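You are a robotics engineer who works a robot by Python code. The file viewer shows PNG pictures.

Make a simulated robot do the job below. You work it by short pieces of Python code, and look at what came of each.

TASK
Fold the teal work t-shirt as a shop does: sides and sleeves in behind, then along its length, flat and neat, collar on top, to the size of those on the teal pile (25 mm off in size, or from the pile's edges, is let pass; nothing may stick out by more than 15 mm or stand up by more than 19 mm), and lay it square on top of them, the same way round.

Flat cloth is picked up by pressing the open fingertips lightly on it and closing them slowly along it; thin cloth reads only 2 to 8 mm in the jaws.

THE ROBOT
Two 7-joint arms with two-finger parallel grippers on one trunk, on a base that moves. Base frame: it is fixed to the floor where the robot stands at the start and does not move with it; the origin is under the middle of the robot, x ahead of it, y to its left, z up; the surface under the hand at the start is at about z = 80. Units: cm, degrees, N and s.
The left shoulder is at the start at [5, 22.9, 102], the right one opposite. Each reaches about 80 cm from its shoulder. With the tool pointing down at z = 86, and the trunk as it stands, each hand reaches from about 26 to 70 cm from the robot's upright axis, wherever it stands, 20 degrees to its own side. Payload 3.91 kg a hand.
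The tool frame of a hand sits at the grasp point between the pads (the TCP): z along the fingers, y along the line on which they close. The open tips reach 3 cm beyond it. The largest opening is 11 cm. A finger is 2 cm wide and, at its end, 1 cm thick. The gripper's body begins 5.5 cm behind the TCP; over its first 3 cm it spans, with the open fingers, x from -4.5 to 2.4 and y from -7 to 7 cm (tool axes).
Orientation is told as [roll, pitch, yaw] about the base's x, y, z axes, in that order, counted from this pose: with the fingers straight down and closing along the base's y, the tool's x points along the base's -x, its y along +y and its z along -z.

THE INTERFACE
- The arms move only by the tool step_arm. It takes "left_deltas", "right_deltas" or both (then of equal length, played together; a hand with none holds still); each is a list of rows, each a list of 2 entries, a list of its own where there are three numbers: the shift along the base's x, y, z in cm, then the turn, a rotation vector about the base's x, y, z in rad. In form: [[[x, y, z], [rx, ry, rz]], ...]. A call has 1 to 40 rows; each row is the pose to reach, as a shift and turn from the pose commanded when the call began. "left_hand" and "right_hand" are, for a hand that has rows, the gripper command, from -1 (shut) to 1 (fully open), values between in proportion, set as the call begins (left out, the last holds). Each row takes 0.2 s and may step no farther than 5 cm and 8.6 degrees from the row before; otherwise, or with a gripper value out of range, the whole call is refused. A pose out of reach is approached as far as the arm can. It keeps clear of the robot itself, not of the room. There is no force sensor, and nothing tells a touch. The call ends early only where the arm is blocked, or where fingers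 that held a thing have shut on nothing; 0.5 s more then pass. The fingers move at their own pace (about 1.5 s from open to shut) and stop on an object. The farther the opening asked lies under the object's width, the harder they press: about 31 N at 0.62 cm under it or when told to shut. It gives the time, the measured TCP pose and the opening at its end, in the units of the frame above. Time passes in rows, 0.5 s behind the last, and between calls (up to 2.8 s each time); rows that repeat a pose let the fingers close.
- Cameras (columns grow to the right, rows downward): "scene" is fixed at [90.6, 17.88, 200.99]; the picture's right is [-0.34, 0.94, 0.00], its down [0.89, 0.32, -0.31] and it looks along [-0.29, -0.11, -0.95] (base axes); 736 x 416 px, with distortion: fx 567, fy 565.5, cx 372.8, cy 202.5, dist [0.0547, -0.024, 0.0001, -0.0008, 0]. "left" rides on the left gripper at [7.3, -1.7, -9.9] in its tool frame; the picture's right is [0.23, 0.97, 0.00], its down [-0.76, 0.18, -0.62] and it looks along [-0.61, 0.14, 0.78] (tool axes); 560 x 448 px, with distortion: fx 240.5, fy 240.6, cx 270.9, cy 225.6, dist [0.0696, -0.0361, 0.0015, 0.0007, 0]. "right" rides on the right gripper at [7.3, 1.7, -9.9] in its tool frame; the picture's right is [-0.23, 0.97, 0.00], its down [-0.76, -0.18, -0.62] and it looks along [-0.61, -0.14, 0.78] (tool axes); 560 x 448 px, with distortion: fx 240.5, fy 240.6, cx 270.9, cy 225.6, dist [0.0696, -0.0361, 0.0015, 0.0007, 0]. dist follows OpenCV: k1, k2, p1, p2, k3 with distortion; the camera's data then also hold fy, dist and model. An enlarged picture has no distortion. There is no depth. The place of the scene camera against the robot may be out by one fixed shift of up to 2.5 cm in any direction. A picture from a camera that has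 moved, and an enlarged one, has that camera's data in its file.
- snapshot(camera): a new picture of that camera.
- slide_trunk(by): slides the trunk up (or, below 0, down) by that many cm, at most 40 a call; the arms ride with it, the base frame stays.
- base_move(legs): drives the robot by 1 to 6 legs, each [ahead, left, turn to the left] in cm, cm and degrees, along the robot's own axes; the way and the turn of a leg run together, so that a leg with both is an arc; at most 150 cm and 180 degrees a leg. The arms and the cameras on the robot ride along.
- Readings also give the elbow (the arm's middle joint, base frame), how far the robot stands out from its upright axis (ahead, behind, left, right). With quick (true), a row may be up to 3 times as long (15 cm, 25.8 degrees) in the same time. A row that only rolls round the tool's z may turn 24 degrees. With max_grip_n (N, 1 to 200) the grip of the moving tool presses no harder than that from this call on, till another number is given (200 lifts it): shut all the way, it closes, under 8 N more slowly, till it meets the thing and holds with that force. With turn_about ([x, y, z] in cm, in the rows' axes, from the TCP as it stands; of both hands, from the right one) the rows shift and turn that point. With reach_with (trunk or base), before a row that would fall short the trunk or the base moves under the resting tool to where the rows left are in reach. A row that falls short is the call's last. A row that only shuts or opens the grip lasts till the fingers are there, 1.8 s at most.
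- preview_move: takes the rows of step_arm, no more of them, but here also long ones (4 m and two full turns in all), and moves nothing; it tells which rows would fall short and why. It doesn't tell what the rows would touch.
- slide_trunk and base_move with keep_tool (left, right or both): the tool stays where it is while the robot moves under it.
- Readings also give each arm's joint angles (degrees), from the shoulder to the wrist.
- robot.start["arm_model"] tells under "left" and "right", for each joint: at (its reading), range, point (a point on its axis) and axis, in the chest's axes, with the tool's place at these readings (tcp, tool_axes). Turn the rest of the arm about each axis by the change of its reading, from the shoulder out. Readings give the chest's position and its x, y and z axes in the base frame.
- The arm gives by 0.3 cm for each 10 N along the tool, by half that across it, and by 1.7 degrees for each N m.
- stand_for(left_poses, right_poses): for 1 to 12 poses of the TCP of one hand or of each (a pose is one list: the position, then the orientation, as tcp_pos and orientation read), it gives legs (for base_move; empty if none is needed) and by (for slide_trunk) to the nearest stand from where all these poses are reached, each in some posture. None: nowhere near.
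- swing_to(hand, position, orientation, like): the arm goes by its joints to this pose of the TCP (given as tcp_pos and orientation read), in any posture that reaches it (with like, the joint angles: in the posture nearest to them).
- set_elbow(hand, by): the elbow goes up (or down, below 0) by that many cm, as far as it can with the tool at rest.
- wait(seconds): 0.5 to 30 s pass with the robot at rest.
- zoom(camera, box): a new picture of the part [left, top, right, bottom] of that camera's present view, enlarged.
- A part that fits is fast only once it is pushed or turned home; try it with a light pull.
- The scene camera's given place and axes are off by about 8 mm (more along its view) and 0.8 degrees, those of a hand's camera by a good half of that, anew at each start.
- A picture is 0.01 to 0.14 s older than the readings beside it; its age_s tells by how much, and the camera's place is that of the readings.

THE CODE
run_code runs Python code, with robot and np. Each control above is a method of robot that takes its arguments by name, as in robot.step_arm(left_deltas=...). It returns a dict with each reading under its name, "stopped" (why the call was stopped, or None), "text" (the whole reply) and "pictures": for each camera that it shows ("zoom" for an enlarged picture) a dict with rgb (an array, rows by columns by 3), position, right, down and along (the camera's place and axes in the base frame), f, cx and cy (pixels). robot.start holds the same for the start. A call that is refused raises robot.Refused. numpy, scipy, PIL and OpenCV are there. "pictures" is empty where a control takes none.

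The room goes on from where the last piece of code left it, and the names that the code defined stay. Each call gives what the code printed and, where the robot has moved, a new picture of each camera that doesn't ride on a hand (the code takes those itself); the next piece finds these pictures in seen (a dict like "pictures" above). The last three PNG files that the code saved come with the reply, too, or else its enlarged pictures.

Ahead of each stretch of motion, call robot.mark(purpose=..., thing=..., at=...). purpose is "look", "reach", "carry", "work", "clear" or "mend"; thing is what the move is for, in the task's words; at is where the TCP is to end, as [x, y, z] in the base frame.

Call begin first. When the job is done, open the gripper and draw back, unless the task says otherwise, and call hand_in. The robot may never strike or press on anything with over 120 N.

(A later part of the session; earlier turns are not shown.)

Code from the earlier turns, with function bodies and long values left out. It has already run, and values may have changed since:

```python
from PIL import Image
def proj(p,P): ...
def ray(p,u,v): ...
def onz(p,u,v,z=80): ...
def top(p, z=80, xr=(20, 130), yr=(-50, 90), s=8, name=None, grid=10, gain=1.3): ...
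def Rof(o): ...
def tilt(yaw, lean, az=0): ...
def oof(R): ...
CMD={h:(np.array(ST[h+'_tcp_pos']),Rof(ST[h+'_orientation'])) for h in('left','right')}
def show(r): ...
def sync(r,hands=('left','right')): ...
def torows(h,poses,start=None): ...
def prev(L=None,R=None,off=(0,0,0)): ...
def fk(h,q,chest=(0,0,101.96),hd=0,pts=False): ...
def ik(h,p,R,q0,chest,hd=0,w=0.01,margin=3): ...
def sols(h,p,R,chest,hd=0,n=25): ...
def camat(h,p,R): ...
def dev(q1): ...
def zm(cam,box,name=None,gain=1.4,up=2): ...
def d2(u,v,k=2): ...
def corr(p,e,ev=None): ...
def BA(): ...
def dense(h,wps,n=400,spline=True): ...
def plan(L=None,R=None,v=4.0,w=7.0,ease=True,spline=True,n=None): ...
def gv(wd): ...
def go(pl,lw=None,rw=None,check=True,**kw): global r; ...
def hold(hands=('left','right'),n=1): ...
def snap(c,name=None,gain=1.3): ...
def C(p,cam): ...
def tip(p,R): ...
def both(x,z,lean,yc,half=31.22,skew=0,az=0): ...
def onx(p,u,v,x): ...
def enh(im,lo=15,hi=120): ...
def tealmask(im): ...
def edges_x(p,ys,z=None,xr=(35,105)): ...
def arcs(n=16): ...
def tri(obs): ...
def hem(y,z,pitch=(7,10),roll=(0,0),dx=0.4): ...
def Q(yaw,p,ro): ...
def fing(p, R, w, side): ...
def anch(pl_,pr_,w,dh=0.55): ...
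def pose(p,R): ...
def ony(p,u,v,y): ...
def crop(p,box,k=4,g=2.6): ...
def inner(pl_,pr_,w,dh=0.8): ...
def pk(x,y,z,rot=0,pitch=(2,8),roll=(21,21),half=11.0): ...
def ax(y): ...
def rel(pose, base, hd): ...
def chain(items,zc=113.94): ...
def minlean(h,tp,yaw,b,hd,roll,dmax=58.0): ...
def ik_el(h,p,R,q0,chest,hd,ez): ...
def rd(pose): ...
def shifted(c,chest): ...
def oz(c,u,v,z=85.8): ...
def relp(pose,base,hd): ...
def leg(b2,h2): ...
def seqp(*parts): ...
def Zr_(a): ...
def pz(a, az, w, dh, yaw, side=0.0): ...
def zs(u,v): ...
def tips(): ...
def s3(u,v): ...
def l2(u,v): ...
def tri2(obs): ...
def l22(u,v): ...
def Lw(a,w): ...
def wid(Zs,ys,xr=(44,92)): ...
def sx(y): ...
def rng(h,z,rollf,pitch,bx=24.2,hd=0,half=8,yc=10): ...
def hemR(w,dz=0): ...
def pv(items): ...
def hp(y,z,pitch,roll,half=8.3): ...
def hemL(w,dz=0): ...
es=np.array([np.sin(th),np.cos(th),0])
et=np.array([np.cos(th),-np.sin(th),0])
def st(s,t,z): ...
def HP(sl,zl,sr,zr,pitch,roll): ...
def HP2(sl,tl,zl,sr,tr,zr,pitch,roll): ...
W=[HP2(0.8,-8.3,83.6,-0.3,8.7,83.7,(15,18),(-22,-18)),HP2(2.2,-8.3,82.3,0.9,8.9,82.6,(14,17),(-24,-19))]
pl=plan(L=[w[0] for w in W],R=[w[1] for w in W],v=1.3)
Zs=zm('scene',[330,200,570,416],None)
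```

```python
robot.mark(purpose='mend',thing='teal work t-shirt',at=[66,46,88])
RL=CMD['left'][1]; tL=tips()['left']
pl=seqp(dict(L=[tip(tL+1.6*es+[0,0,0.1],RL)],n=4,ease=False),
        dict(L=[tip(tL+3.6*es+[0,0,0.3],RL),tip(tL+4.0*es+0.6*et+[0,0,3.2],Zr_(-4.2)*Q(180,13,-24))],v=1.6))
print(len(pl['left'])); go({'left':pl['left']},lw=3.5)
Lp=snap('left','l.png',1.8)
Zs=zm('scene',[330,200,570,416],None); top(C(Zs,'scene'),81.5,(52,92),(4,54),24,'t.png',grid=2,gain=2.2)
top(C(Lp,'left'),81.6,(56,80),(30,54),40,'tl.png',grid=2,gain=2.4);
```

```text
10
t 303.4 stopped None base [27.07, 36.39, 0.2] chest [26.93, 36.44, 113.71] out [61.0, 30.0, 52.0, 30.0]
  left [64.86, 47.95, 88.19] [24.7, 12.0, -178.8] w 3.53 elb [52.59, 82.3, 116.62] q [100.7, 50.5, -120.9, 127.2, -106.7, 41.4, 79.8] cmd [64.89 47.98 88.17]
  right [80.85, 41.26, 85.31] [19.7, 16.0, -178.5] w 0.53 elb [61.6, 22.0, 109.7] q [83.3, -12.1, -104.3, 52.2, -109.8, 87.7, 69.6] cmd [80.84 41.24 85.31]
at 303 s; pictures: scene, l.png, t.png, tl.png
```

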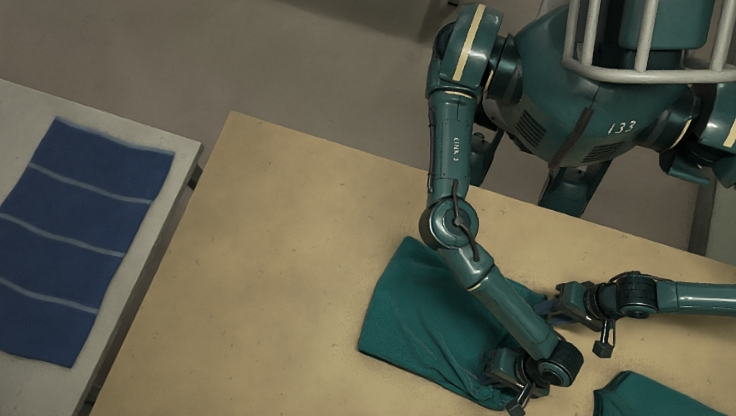

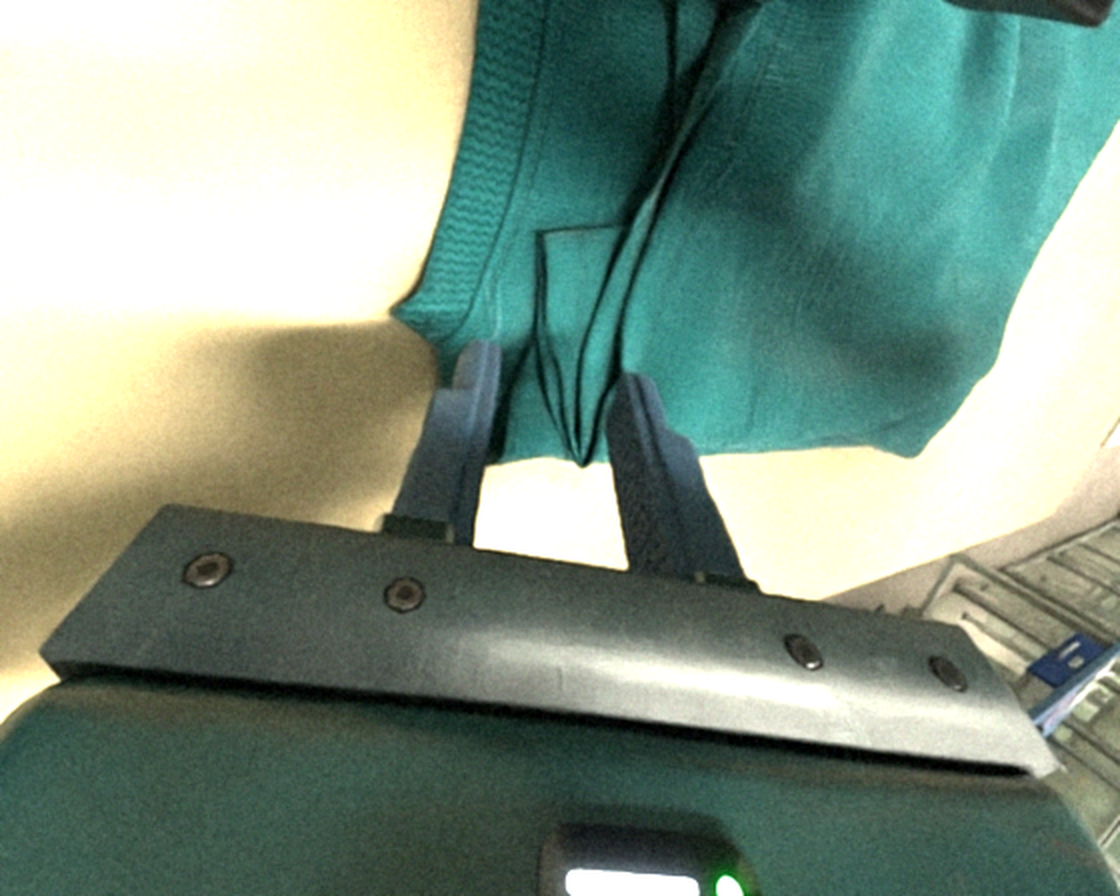

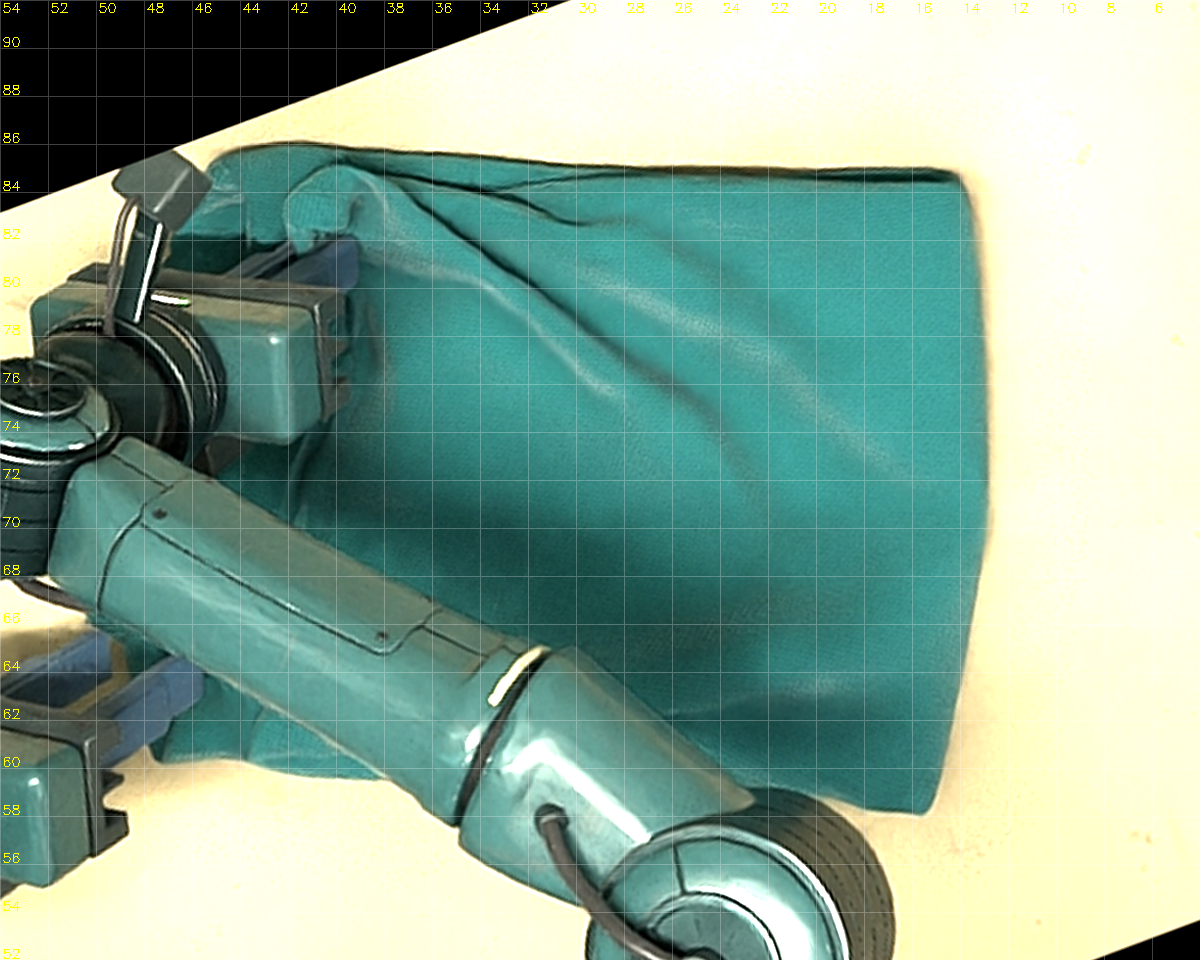

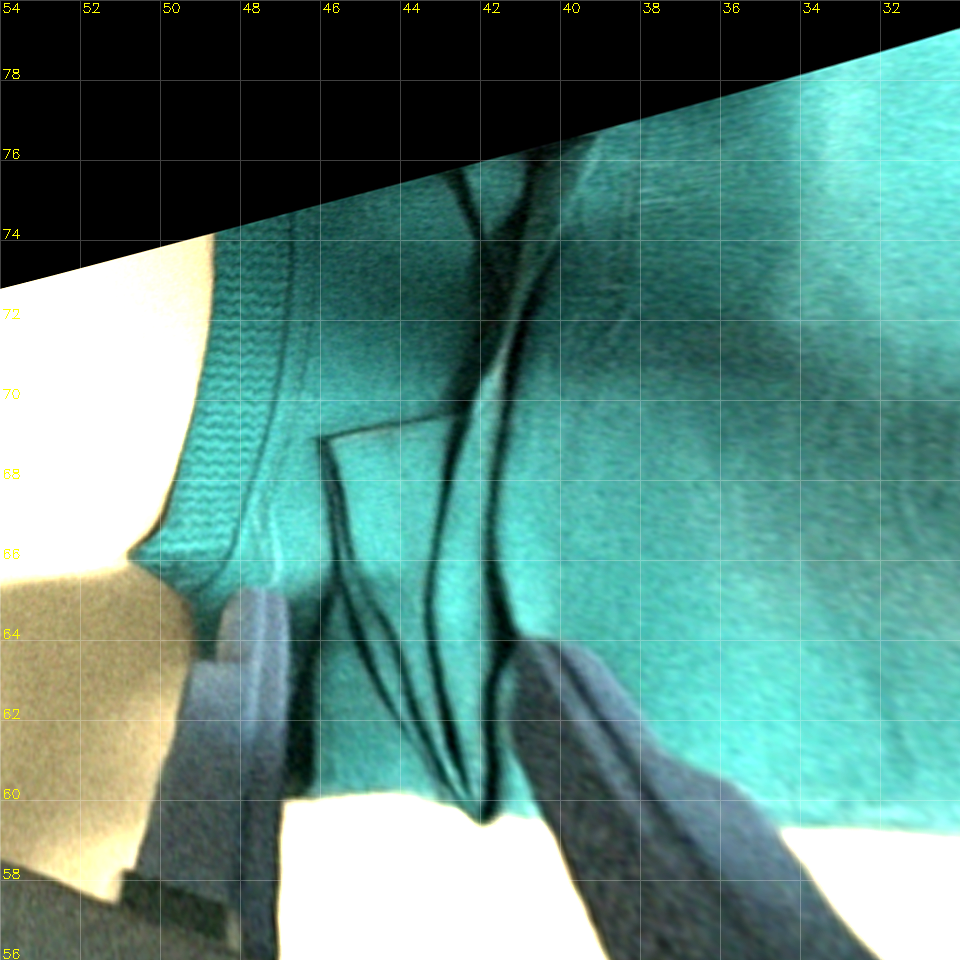

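```python
cA=C(Lp,'left')
def topL(w,dz=0,dh=0.12): return pz((64.0,39.2,81.1+dz),88,w,dh*(w+0.8)/4.7,178,side=SD)
for SD in(10,-10): print(SD,rd(topL(3.9)))
```

```text
10 [64.61, 41.45, 84.11, -1.5, -10.0, 178.0]
-10 [63.55, 41.49, 84.11, -1.5, 10.0, 178.0]
at 303 s; pictures: none, as the robot has not moved
```

```python
for pitch in(0,8,14):
    for ro in(2,-6,-12,-18):
        P=tip((64,41.5,81.2),Zr_(-2)*Q(180,pitch,ro))
        print(pitch,ro,prev([P],None)[:170])
```

```text
0 2 left hand would fall short: row 1 (row 1: the arm would meet the other arm; short by 3.6 cm and 13.0 degrees; another posture of the arm reaches the last pose; with reach
0 -6 every row is in reach
0 -12 every row is in reach
0 -18 every row is in reach
8 2 every row is in reach
8 -6 every row is in reach
8 -12 every row is in reach
8 -18 every row is in reach
14 2 every row is in reach
14 -6 every row is in reach
14 -12 every row is in reach
14 -18 every row is in reach
at 303 s; pictures: scene
```

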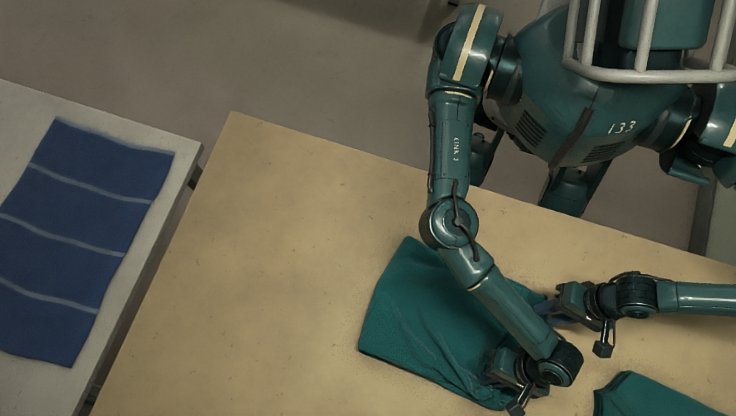

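```python
SD=-9
pl=plan(L=[tip((64.6,43.5,84.6),Zr_(-3)*Q(180,11,-10)),topL(3.9,2.0)],v=2,w=6); print(len(pl['left'])); go(pl,lw=3.9)
Lp2=snap('left','l.png',1.8); cB=C(Lp2,'left')
ims=[np.hstack([top(c,z,(58,72),(38,50),36,None,grid=1,gain=2.6) for z in (81.0,81.8,82.6)]) for c in(cA,cB)]
Image.fromarray(np.vstack(ims)).save('t.png')
```

```text
7
t 305.2 stopped None base [27.07, 36.39, 0.2] chest [26.9, 36.45, 113.62] out [61.0, 30.0, 38.0, 30.0]
  left [63.55, 41.51, 86.16] [-1.6, 9.2, 177.9] w 3.92 elb [61.31, 67.8, 118.6] q [101.4, 18.9, -118.7, 117.5, -101.7, 65.6, 98.5] cmd [63.6  41.49 86.12]
  right [80.85, 41.27, 85.34] [19.7, 16.0, -178.5] w 0.53 elb [61.6, 22.0, 109.7] q [83.4, -12.1, -104.2, 52.3, -109.8, 87.8, 69.6] cmd [80.84 41.24 85.31]
at 305 s; pictures: scene, l.png, t.png
```

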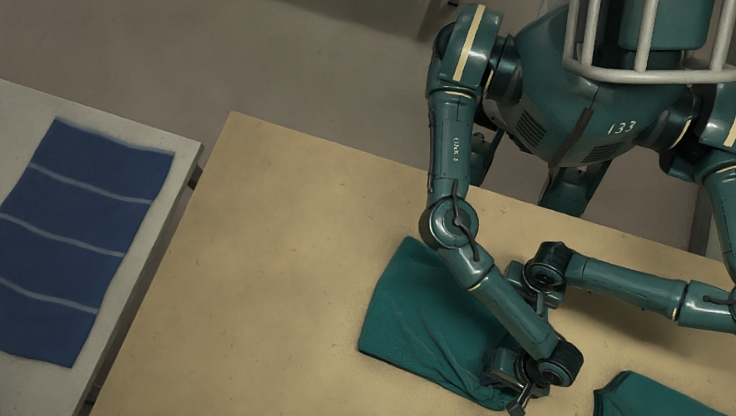

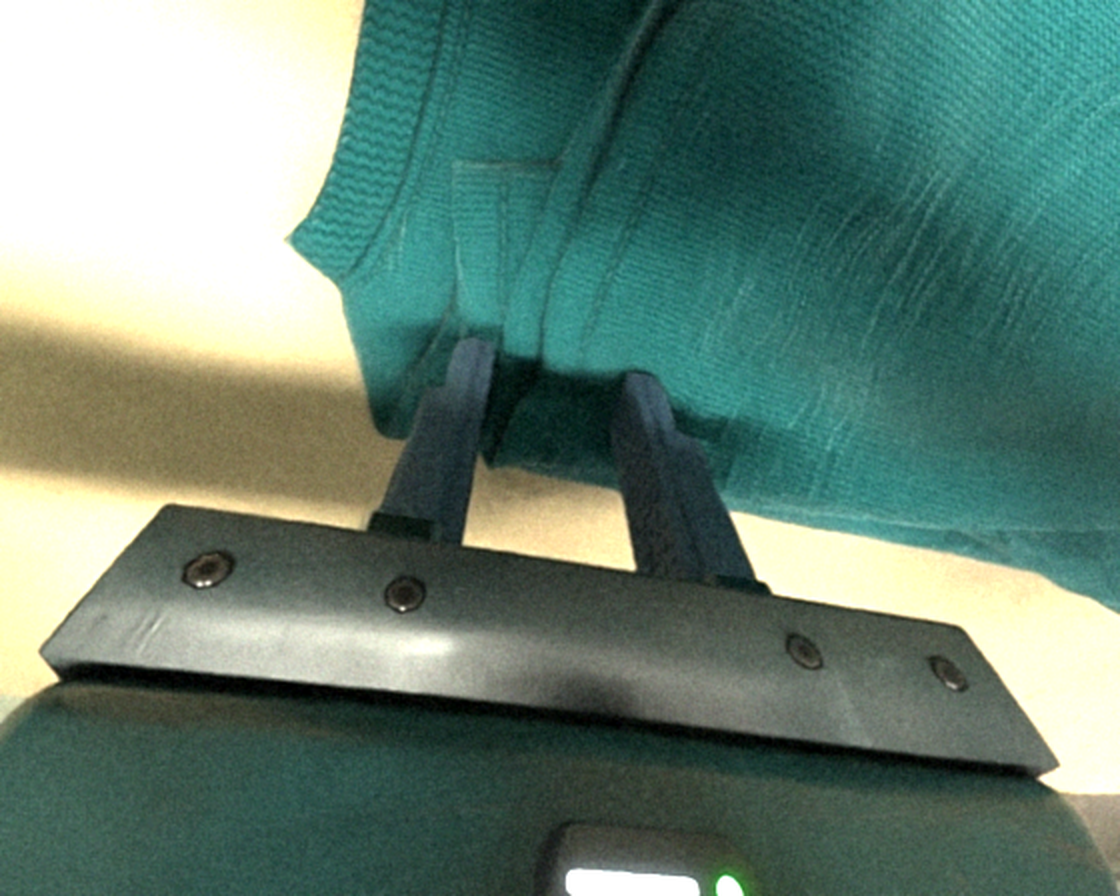

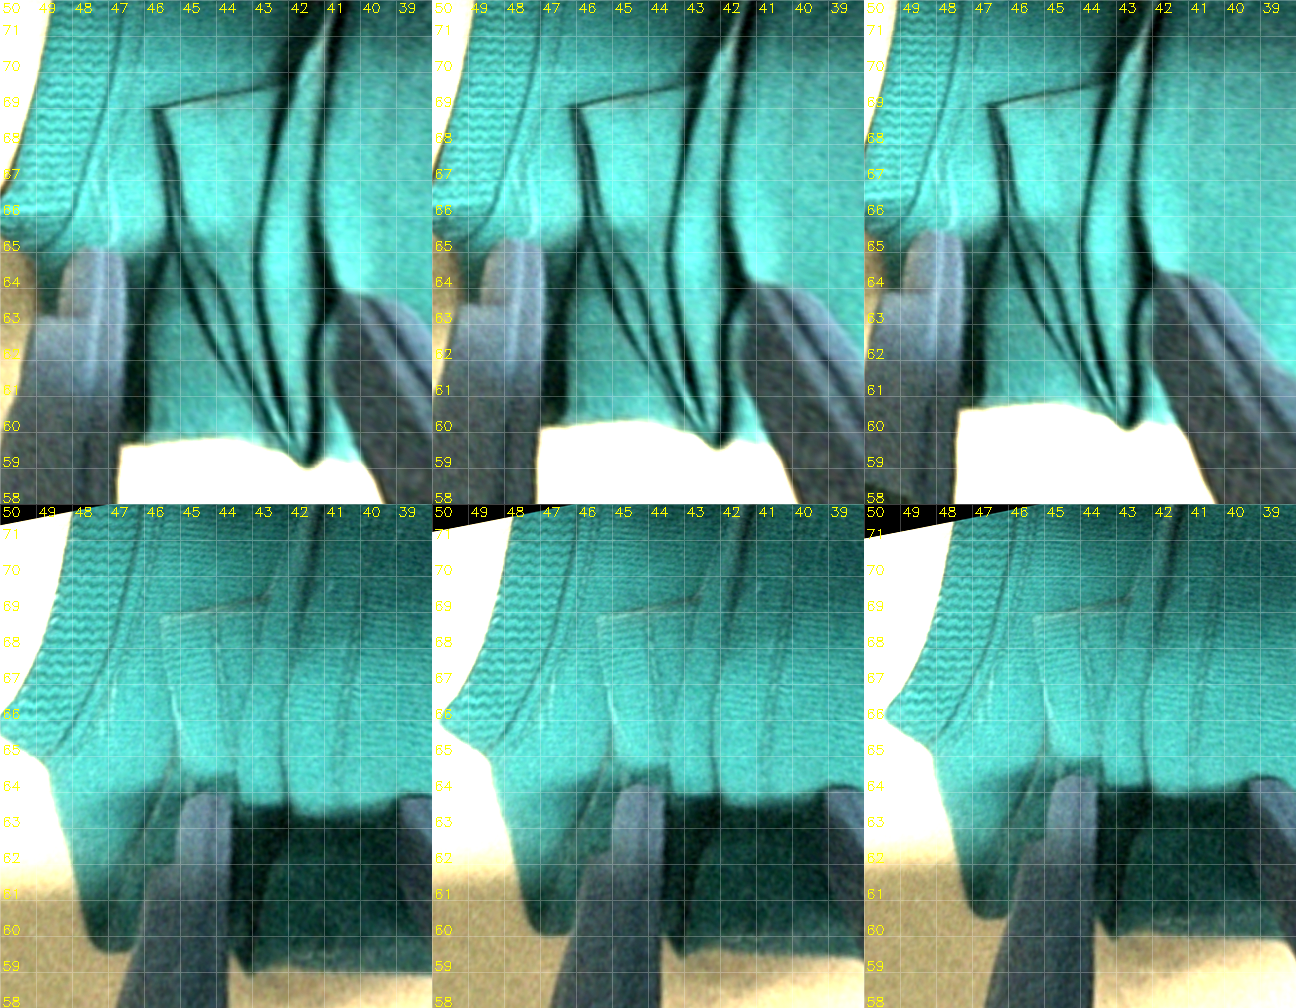

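```python
def topL(w,dz=0,dh=0.25): return pz((64.0,39.7,81.15+dz),88,w,dh,178,side=SD)
go(plan(L=[topL(3.9,0.8),topL(3.9)],v=0.9))
Zl=zm('left',[190,120,370,260],'zl.png',gain=2.6,up=1.8)
```

```text
t 306.5 stopped None base [27.08, 36.39, 0.2] chest [26.9, 36.45, 113.62] out [61.0, 30.0, 37.0, 30.0]
  left [63.55, 41.88, 84.26] [-3.0, 9.2, 178.0] w 3.92 elb [61.6, 67.37, 117.51] q [99.3, 17.9, -120.5, 116.2, -104.0, 65.5, 99.4] cmd [63.59 41.9  84.23]
  right [80.85, 41.26, 85.33] [19.7, 16.0, -178.5] w 0.53 elb [61.6, 22.0, 109.7] q [83.4, -12.0, -104.2, 52.3, -109.8, 87.8, 69.6] cmd [80.84 41.24 85.31]
at 307 s; pictures: scene, zl.png
```

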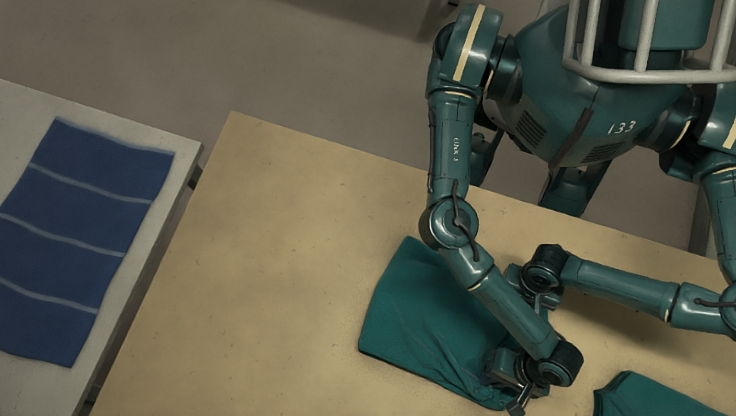

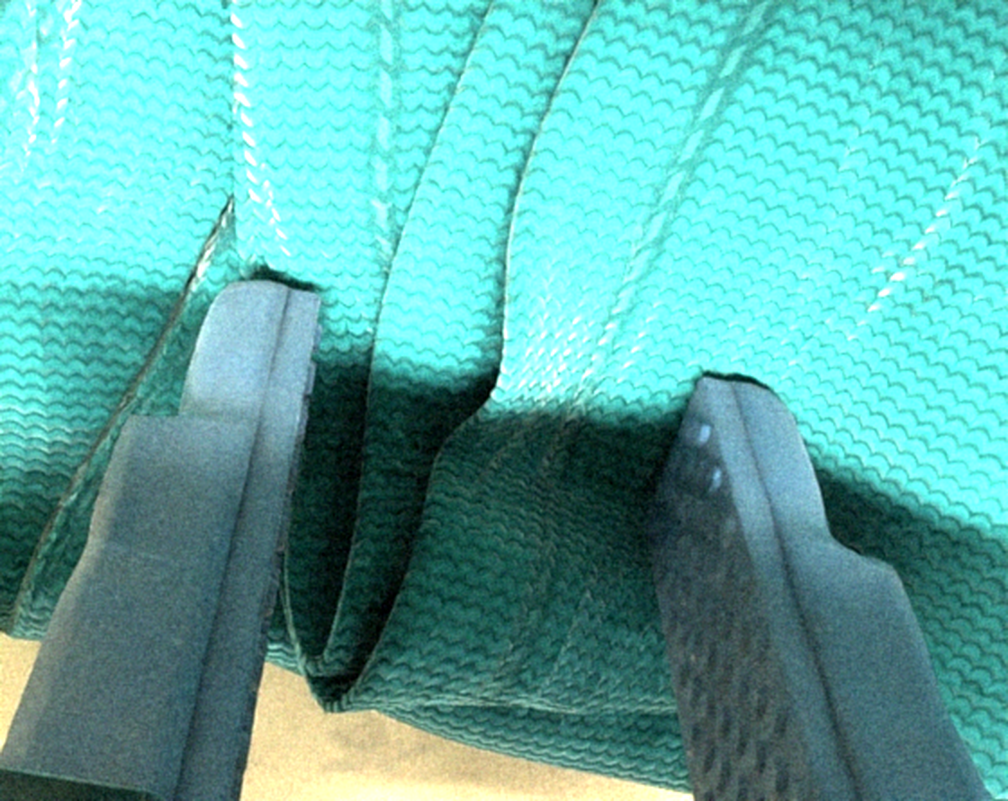

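```python
go(plan(L=[topL(2.1,-0.1,0.22)],n=2,ease=False),lw=2.1)
go(plan(L=[topL(0.3,-0.1,0.08)],n=2,ease=False),lw=0)
tL=tips()['left']; print(tL)
go(plan(L=[tip(tL+[0,0.5,1.8],Zr_(-2)*Q(180,10,-3)),tip(tL+[0,2.2,2.6],Zr_(-2)*Q(180,11,-10))],v=1.3))
Lp=snap('left','l.png',1.8)
Zs=zm('scene',[330,200,570,416],None); top(C(Zs,'scene'),81.5,(52,92),(4,54),24,'t.png',grid=2,gain=2.2);
```

```text
t 307.4 stopped None base [27.07, 36.39, 0.2] chest [26.89, 36.46, 113.62] out [61.0, 30.0, 36.0, 30.0]
  left [63.52, 40.92, 84.13] [-4.5, 9.1, 177.8] w 1.93 elb [62.01, 65.81, 117.3] q [98.8, 15.1, -119.9, 114.2, -102.8, 67.1, 99.8] cmd [63.56 40.93 84.11]
  right [80.84, 41.28, 85.33] [19.7, 16.0, -178.5] w 0.53 elb [61.6, 22.0, 109.7] q [83.4, -12.1, -104.2, 52.3, -109.8, 87.8, 69.6] cmd [80.84 41.24 85.31]
t 308.1 stopped None base [27.07, 36.39, 0.2] chest [26.89, 36.46, 113.62] out [61.0, 30.0, 35.0, 30.0]
  left [63.47, 40.09, 84.04] [-4.2, 9.2, 177.9] w 0.38 elb [62.2, 65.19, 117.11] q [98.3, 13.9, -119.4, 113.4, -102.9, 67.1, 100.4] cmd [63.54 40.05 84.04]
  right [80.84, 41.28, 85.33] [19.7, 16.0, -178.5] w 0.53 elb [61.6, 22.0, 109.7] q [83.4, -12.0, -104.2, 52.3, -109.8, 87.8, 69.6] cmd [80.84 41.24 85.31]
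[64.01 40.25 81.09]
t 309.7 stopped None base [27.08, 36.39, 0.2] chest [26.92, 36.46, 113.55] out [61.0, 30.0, 44.0, 30.0]
  left [63.42, 42.97, 86.56] [9.9, 11.0, 179.9] w 0.35 elb [59.2, 73.5, 117.72] q [100.6, 30.1, -119.2, 124.1, -109.4, 56.4, 98.4] cmd [63.46 42.98 86.59]
  right [80.85, 41.27, 85.33] [19.7, 16.0, -178.6] w 0.53 elb [61.6, 22.0, 109.7] q [83.5, -12.0, -104.2, 52.4, -109.8, 87.8, 69.6] cmd [80.84 41.24 85.31]
at 310 s; pictures: scene, l.png, t.png
```

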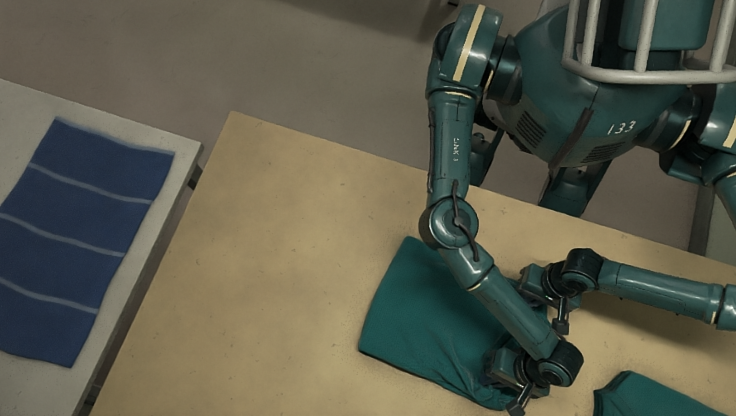

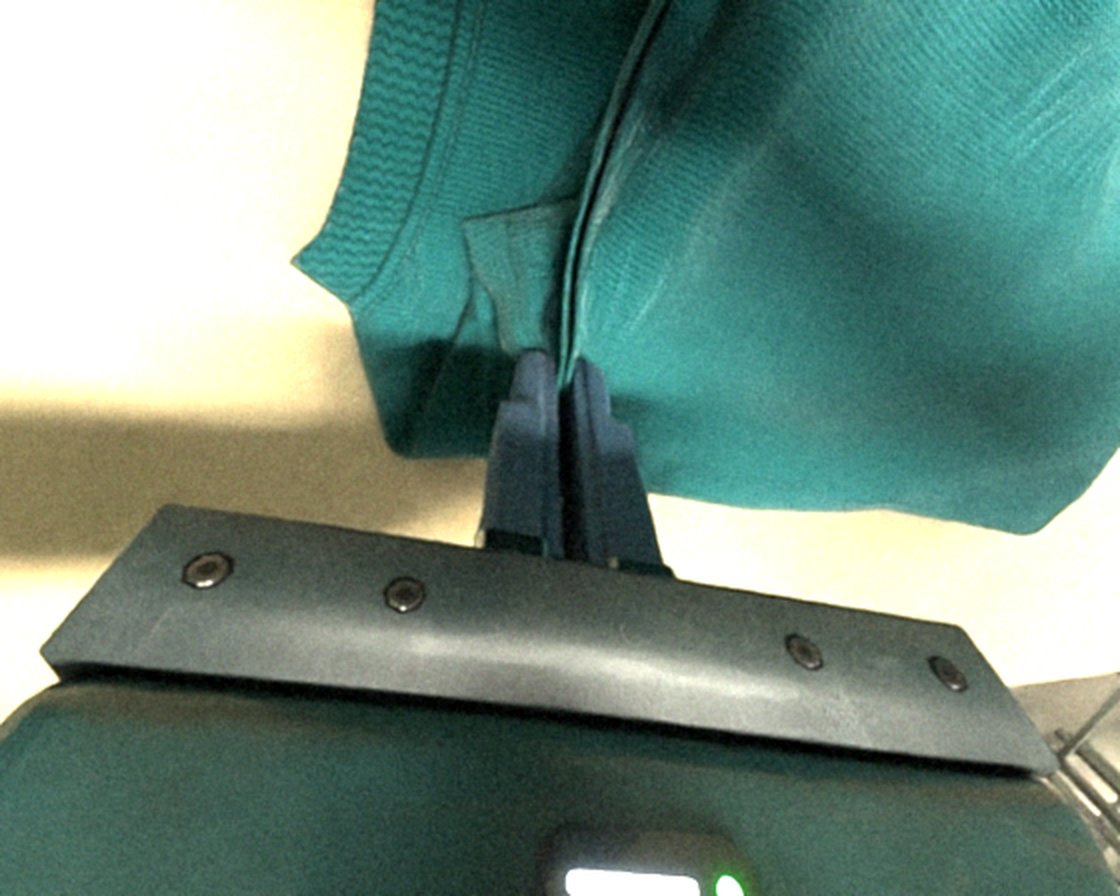

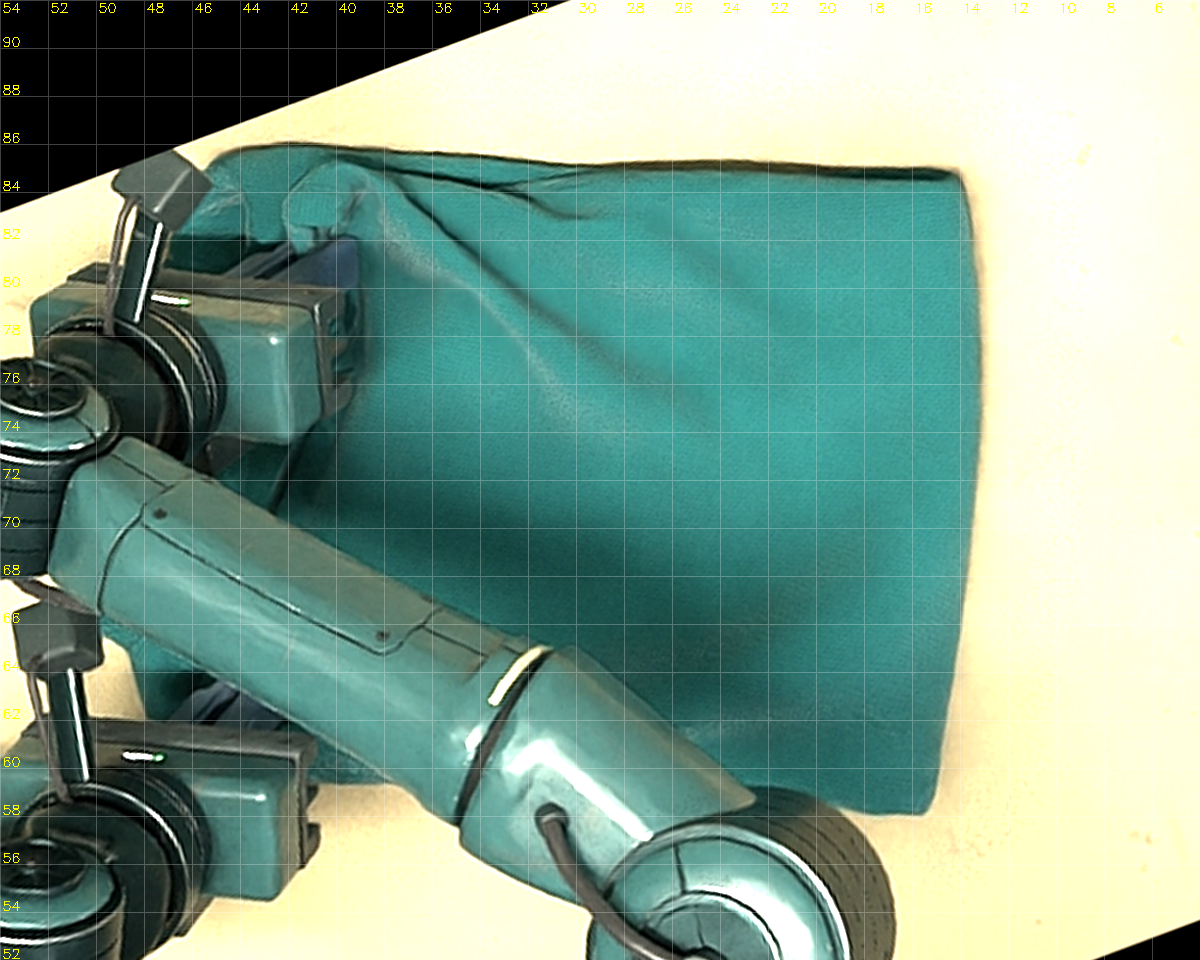

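```python
robot.mark(purpose='work',thing='teal work t-shirt',at=[72.5,44.5,85.5])
tL=tips()['left']; tR=tips()['right']
go(plan(L=[tip(tL+[-0.1,2.7,-0.9],Zr_(-3)*Q(180,12,-19))],R=[tip(tR+[0.3,1.7,0.2],Zr_(-4.2)*Q(-180,17,-17))],v=0.8,w=4))
Lp=snap('left','l.png',1.8); Rp=snap('right','r.png',1.5)
Zs=zm('scene',[330,200,570,416],None); top(C(Zs,'scene'),81.5,(52,92),(6,56),24,'t.png',grid=2,gain=2.2)
print(tips())
```

```text
t 311.5 stopped None base [27.07, 36.39, 0.2] chest [26.91, 36.46, 113.55] out [61.0, 30.0, 50.0, 30.0]
  left [63.31, 46.13, 85.51] [19.1, 11.3, -179.1] w 0.35 elb [55.62, 79.3, 115.8] q [97.8, 42.9, -121.5, 127.5, -115.0, 46.5, 91.9] cmd [63.34 46.14 85.56]
  right [81.09, 42.84, 85.57] [17.6, 16.2, -179.2] w 0.53 elb [61.3, 23.19, 109.59] q [83.2, -14.2, -103.2, 49.0, -109.5, 86.5, 68.8] cmd [81.13 42.85 85.54]
{'left': array([63.91, 45.15, 82.79]), 'right': array([81.94, 41.95, 82.8 ])}
at 312 s; pictures: scene, l.png, r.png, t.png
```

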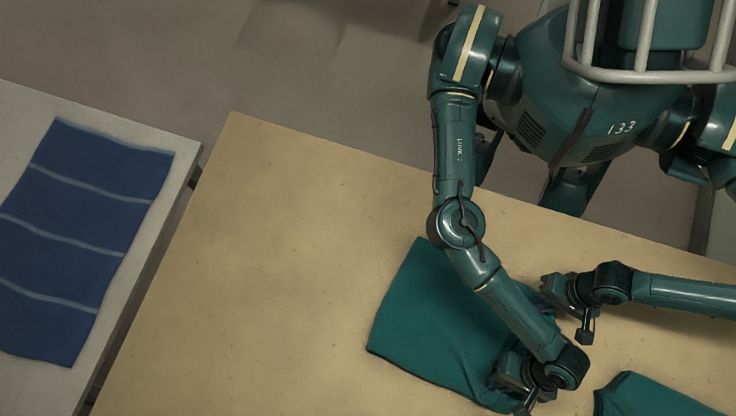

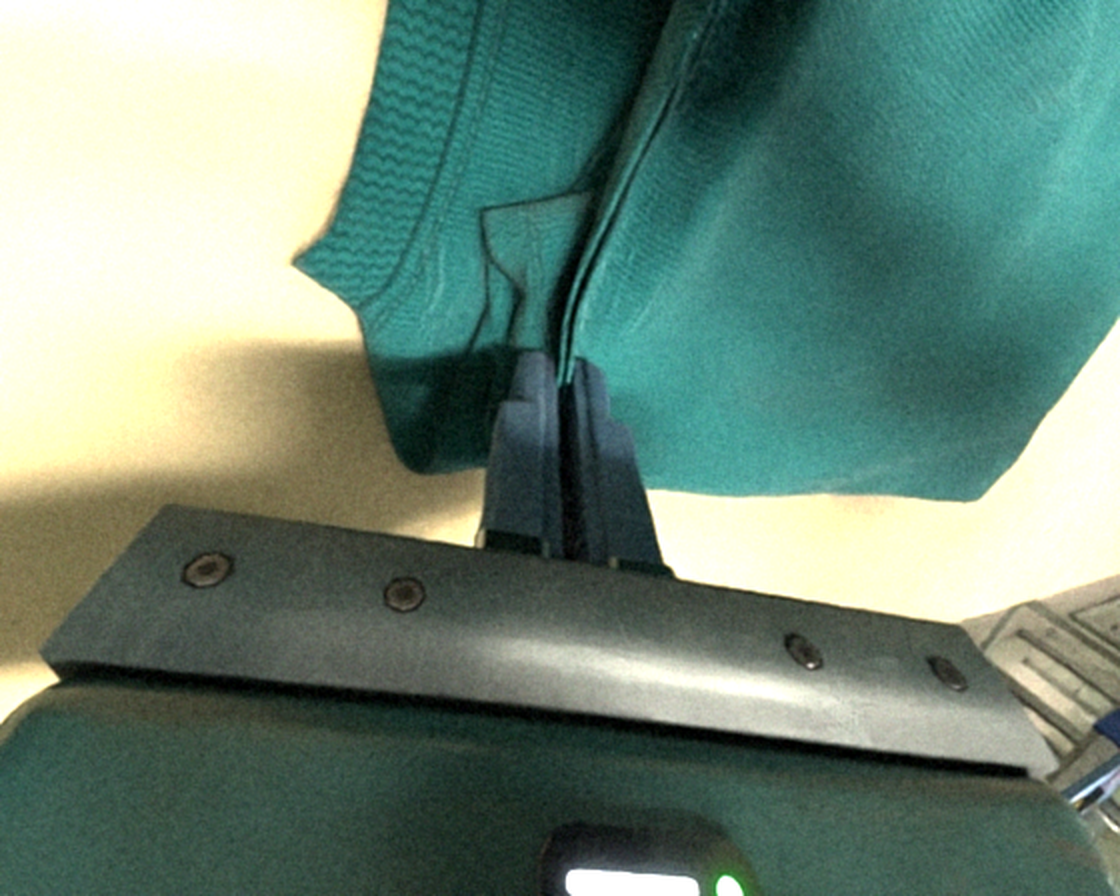

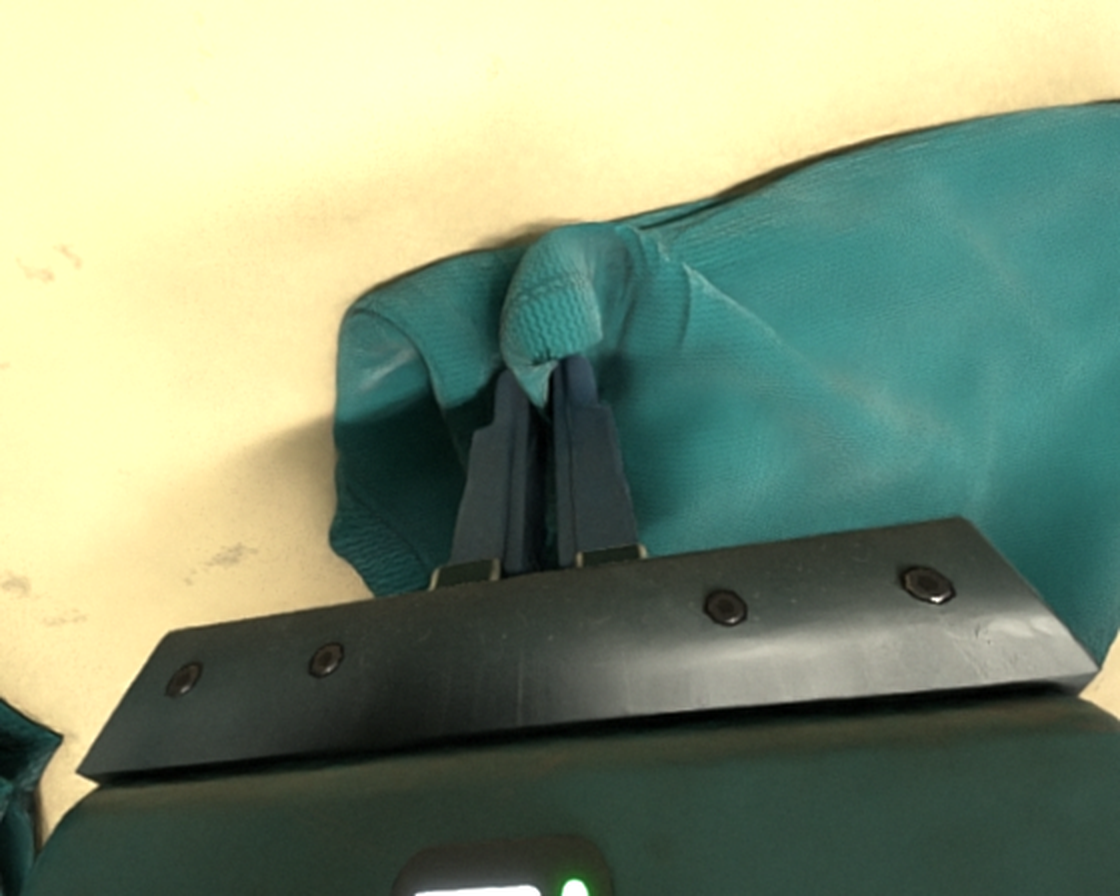

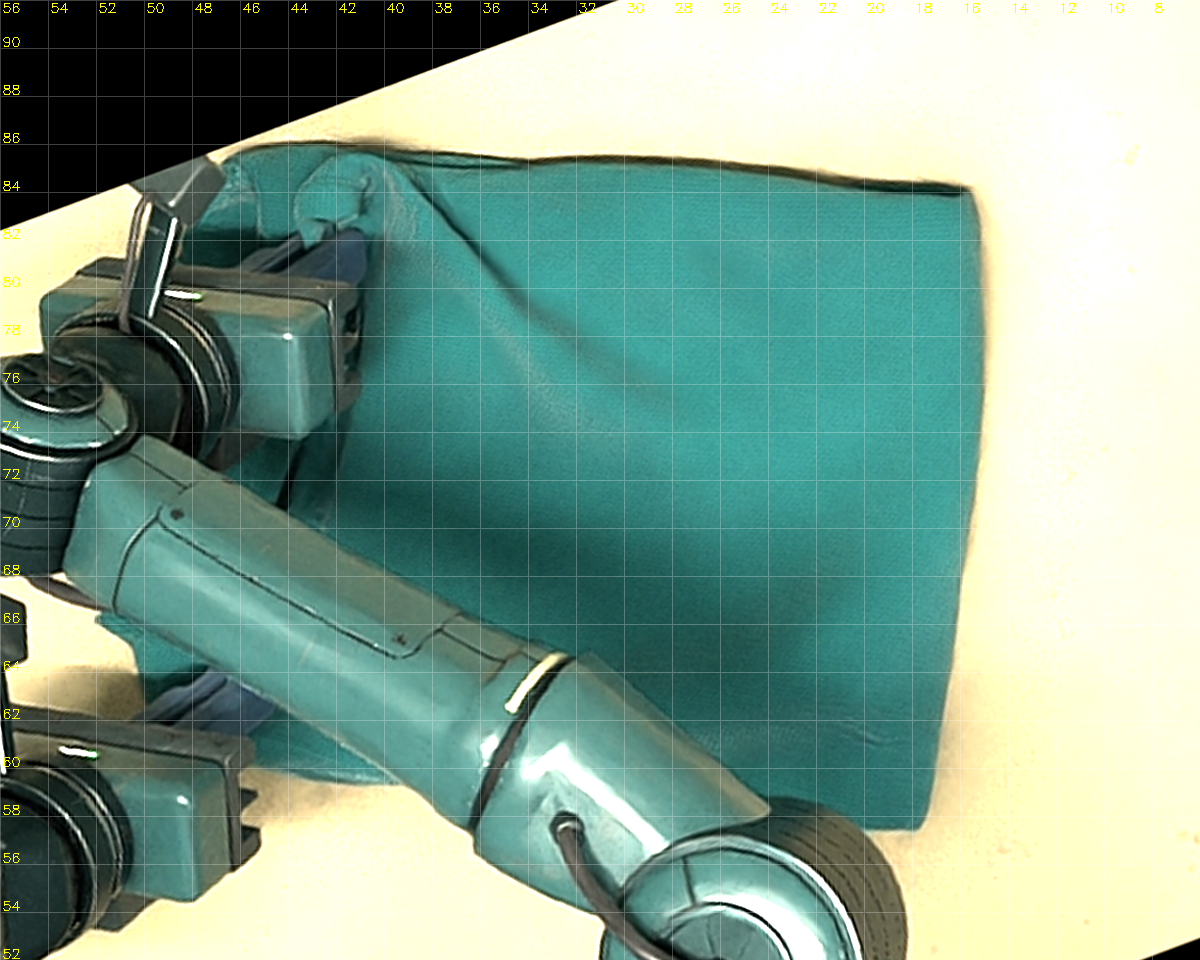

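```python
robot.mark(purpose='clear',thing='teal work t-shirt',at=[72,45,91])
tL=tips()['left']; tR=tips()['right']; RL=CMD['left'][1]; RR=CMD['right'][1]; Z=Zr_(-4.2)
pl=seqp(dict(L=[tip(tL+1.6*es+[0,0,-0.35],RL)],R=[tip(tR+1.6*es+0.2*et+[0,0,-0.2],Z*Q(-180,18,-14))],n=4,ease=False),
        dict(L=[tip(tL+3.6*es+[0,0,-0.5],Z*Q(180,13,-16)),tip(tL+4.2*es+[0,0,2.5],Z*Q(180,14,-12)),tip(tL+1.0*es+[-0.5,0,6],Z*Q(180,14,-4))],
             R=[tip(tR+4.0*es+0.6*et+[0,0,-0.3],Z*Q(-180,19,-8)),tip(tR+4.8*es+0.6*et+[0,0,2.5],Z*Q(-180,19,-4)),tip(tR+2.5*es+0.6*et+[0,0,6],Z*Q(-180,17,0))],v=1.7,w=6))
print(len(pl['left'])); go(pl,lw=3.5,rw=3.5)
Lp=snap('left','l.png',1.7); Rp=snap('right','r.png',1.5)
Zs=zm('scene',[330,200,570,416],None); top(C(Zs,'scene'),81.5,(52,92),(6,56),24,'t.png',grid=2,gain=2.2);
```

```text
13
t 314.7 stopped None base [27.07, 36.39, 0.2] chest [26.9, 36.44, 113.67] out [61.0, 30.0, 46.0, 30.0]
  left [62.72, 46.4, 91.74] [3.9, 13.9, 176.9] w 3.53 elb [57.0, 75.6, 121.81] q [109.9, 34.7, -118.3, 131.0, -103.4, 63.4, 94.5] cmd [62.77 46.4  91.69]
  right [81.79, 44.49, 91.71] [0.2, 17.2, 175.9] w 3.5 elb [62.7, 18.2, 112.39] q [87.8, -4.8, -94.5, 61.9, -106.4, 80.1, 73.3] cmd [81.85 44.46 91.67]
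at 315 s; pictures: scene, l.png, r.png, t.png
```

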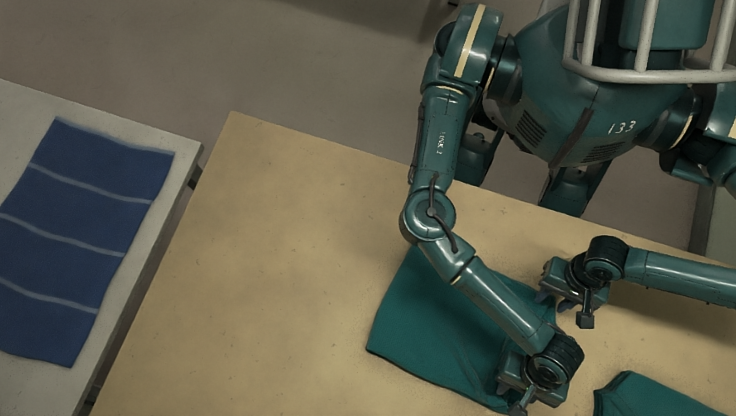

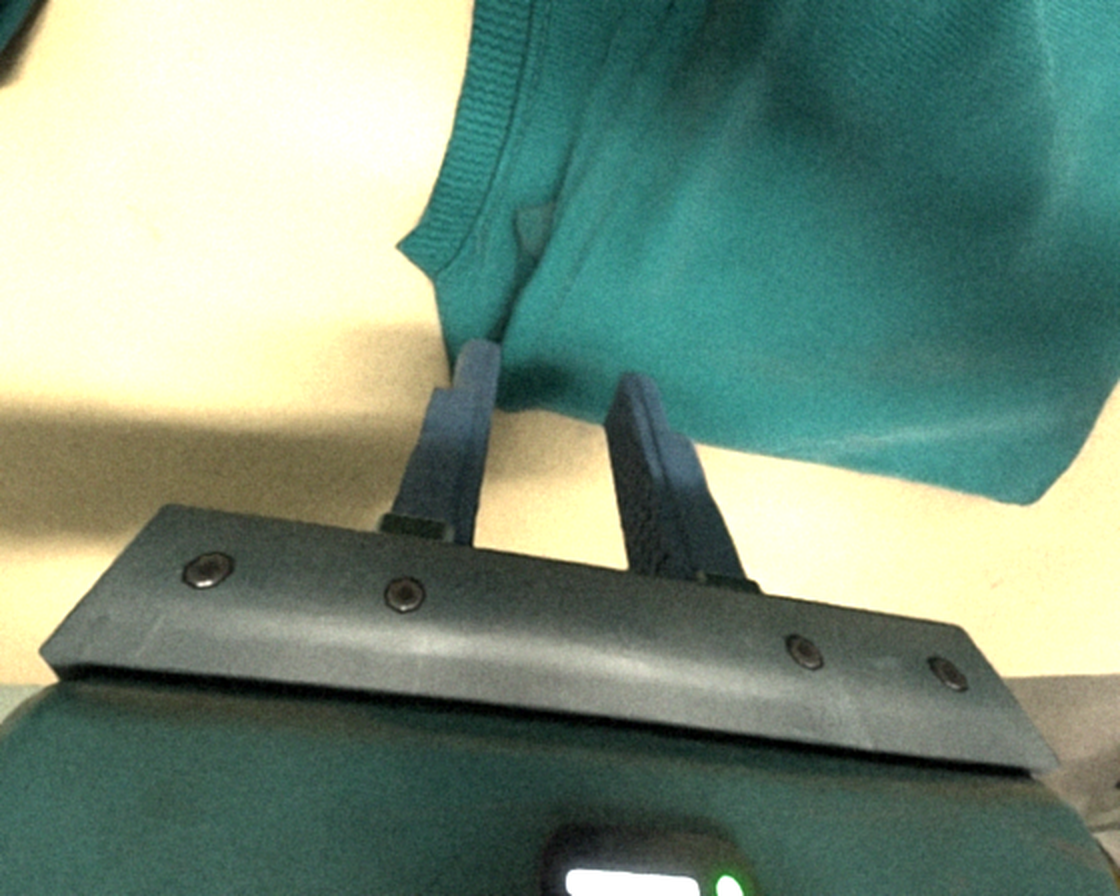

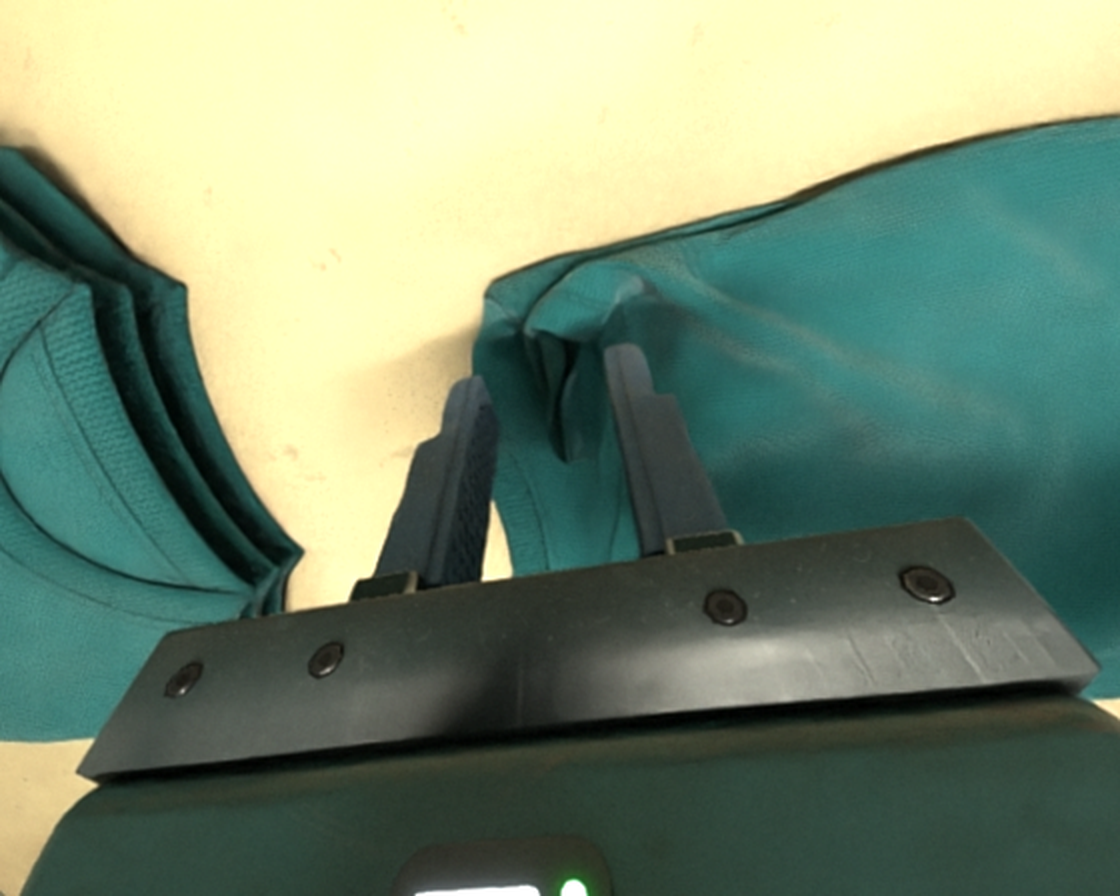

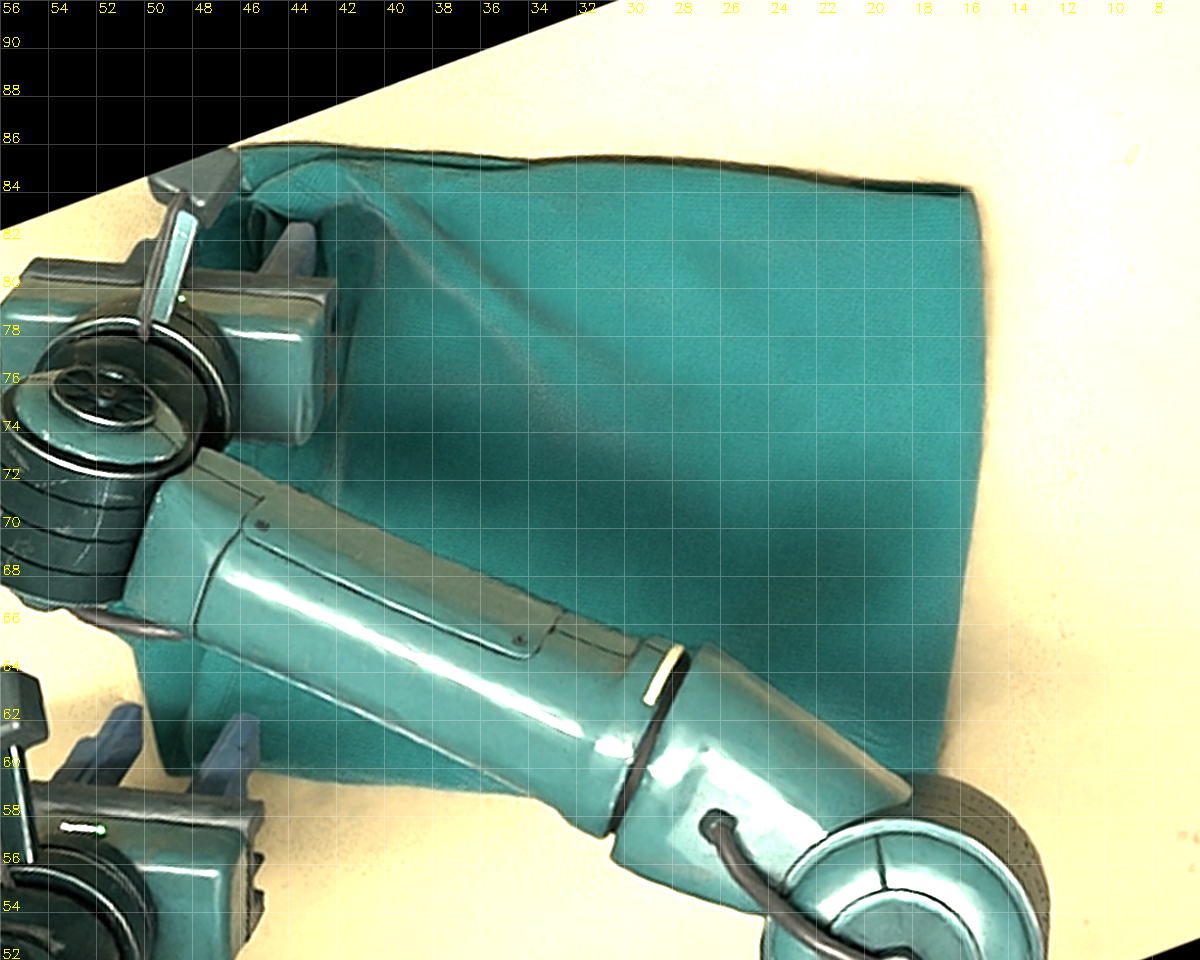

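```python
Zr=zm('right',[225,110,355,250],'zr.png',gain=2.2,up=2.2)
Z2=zm('scene',[470,360,540,416],'zs.png',gain=2.8,up=2)
```

```text
at 315 s; pictures: zr.png, zs.png
```

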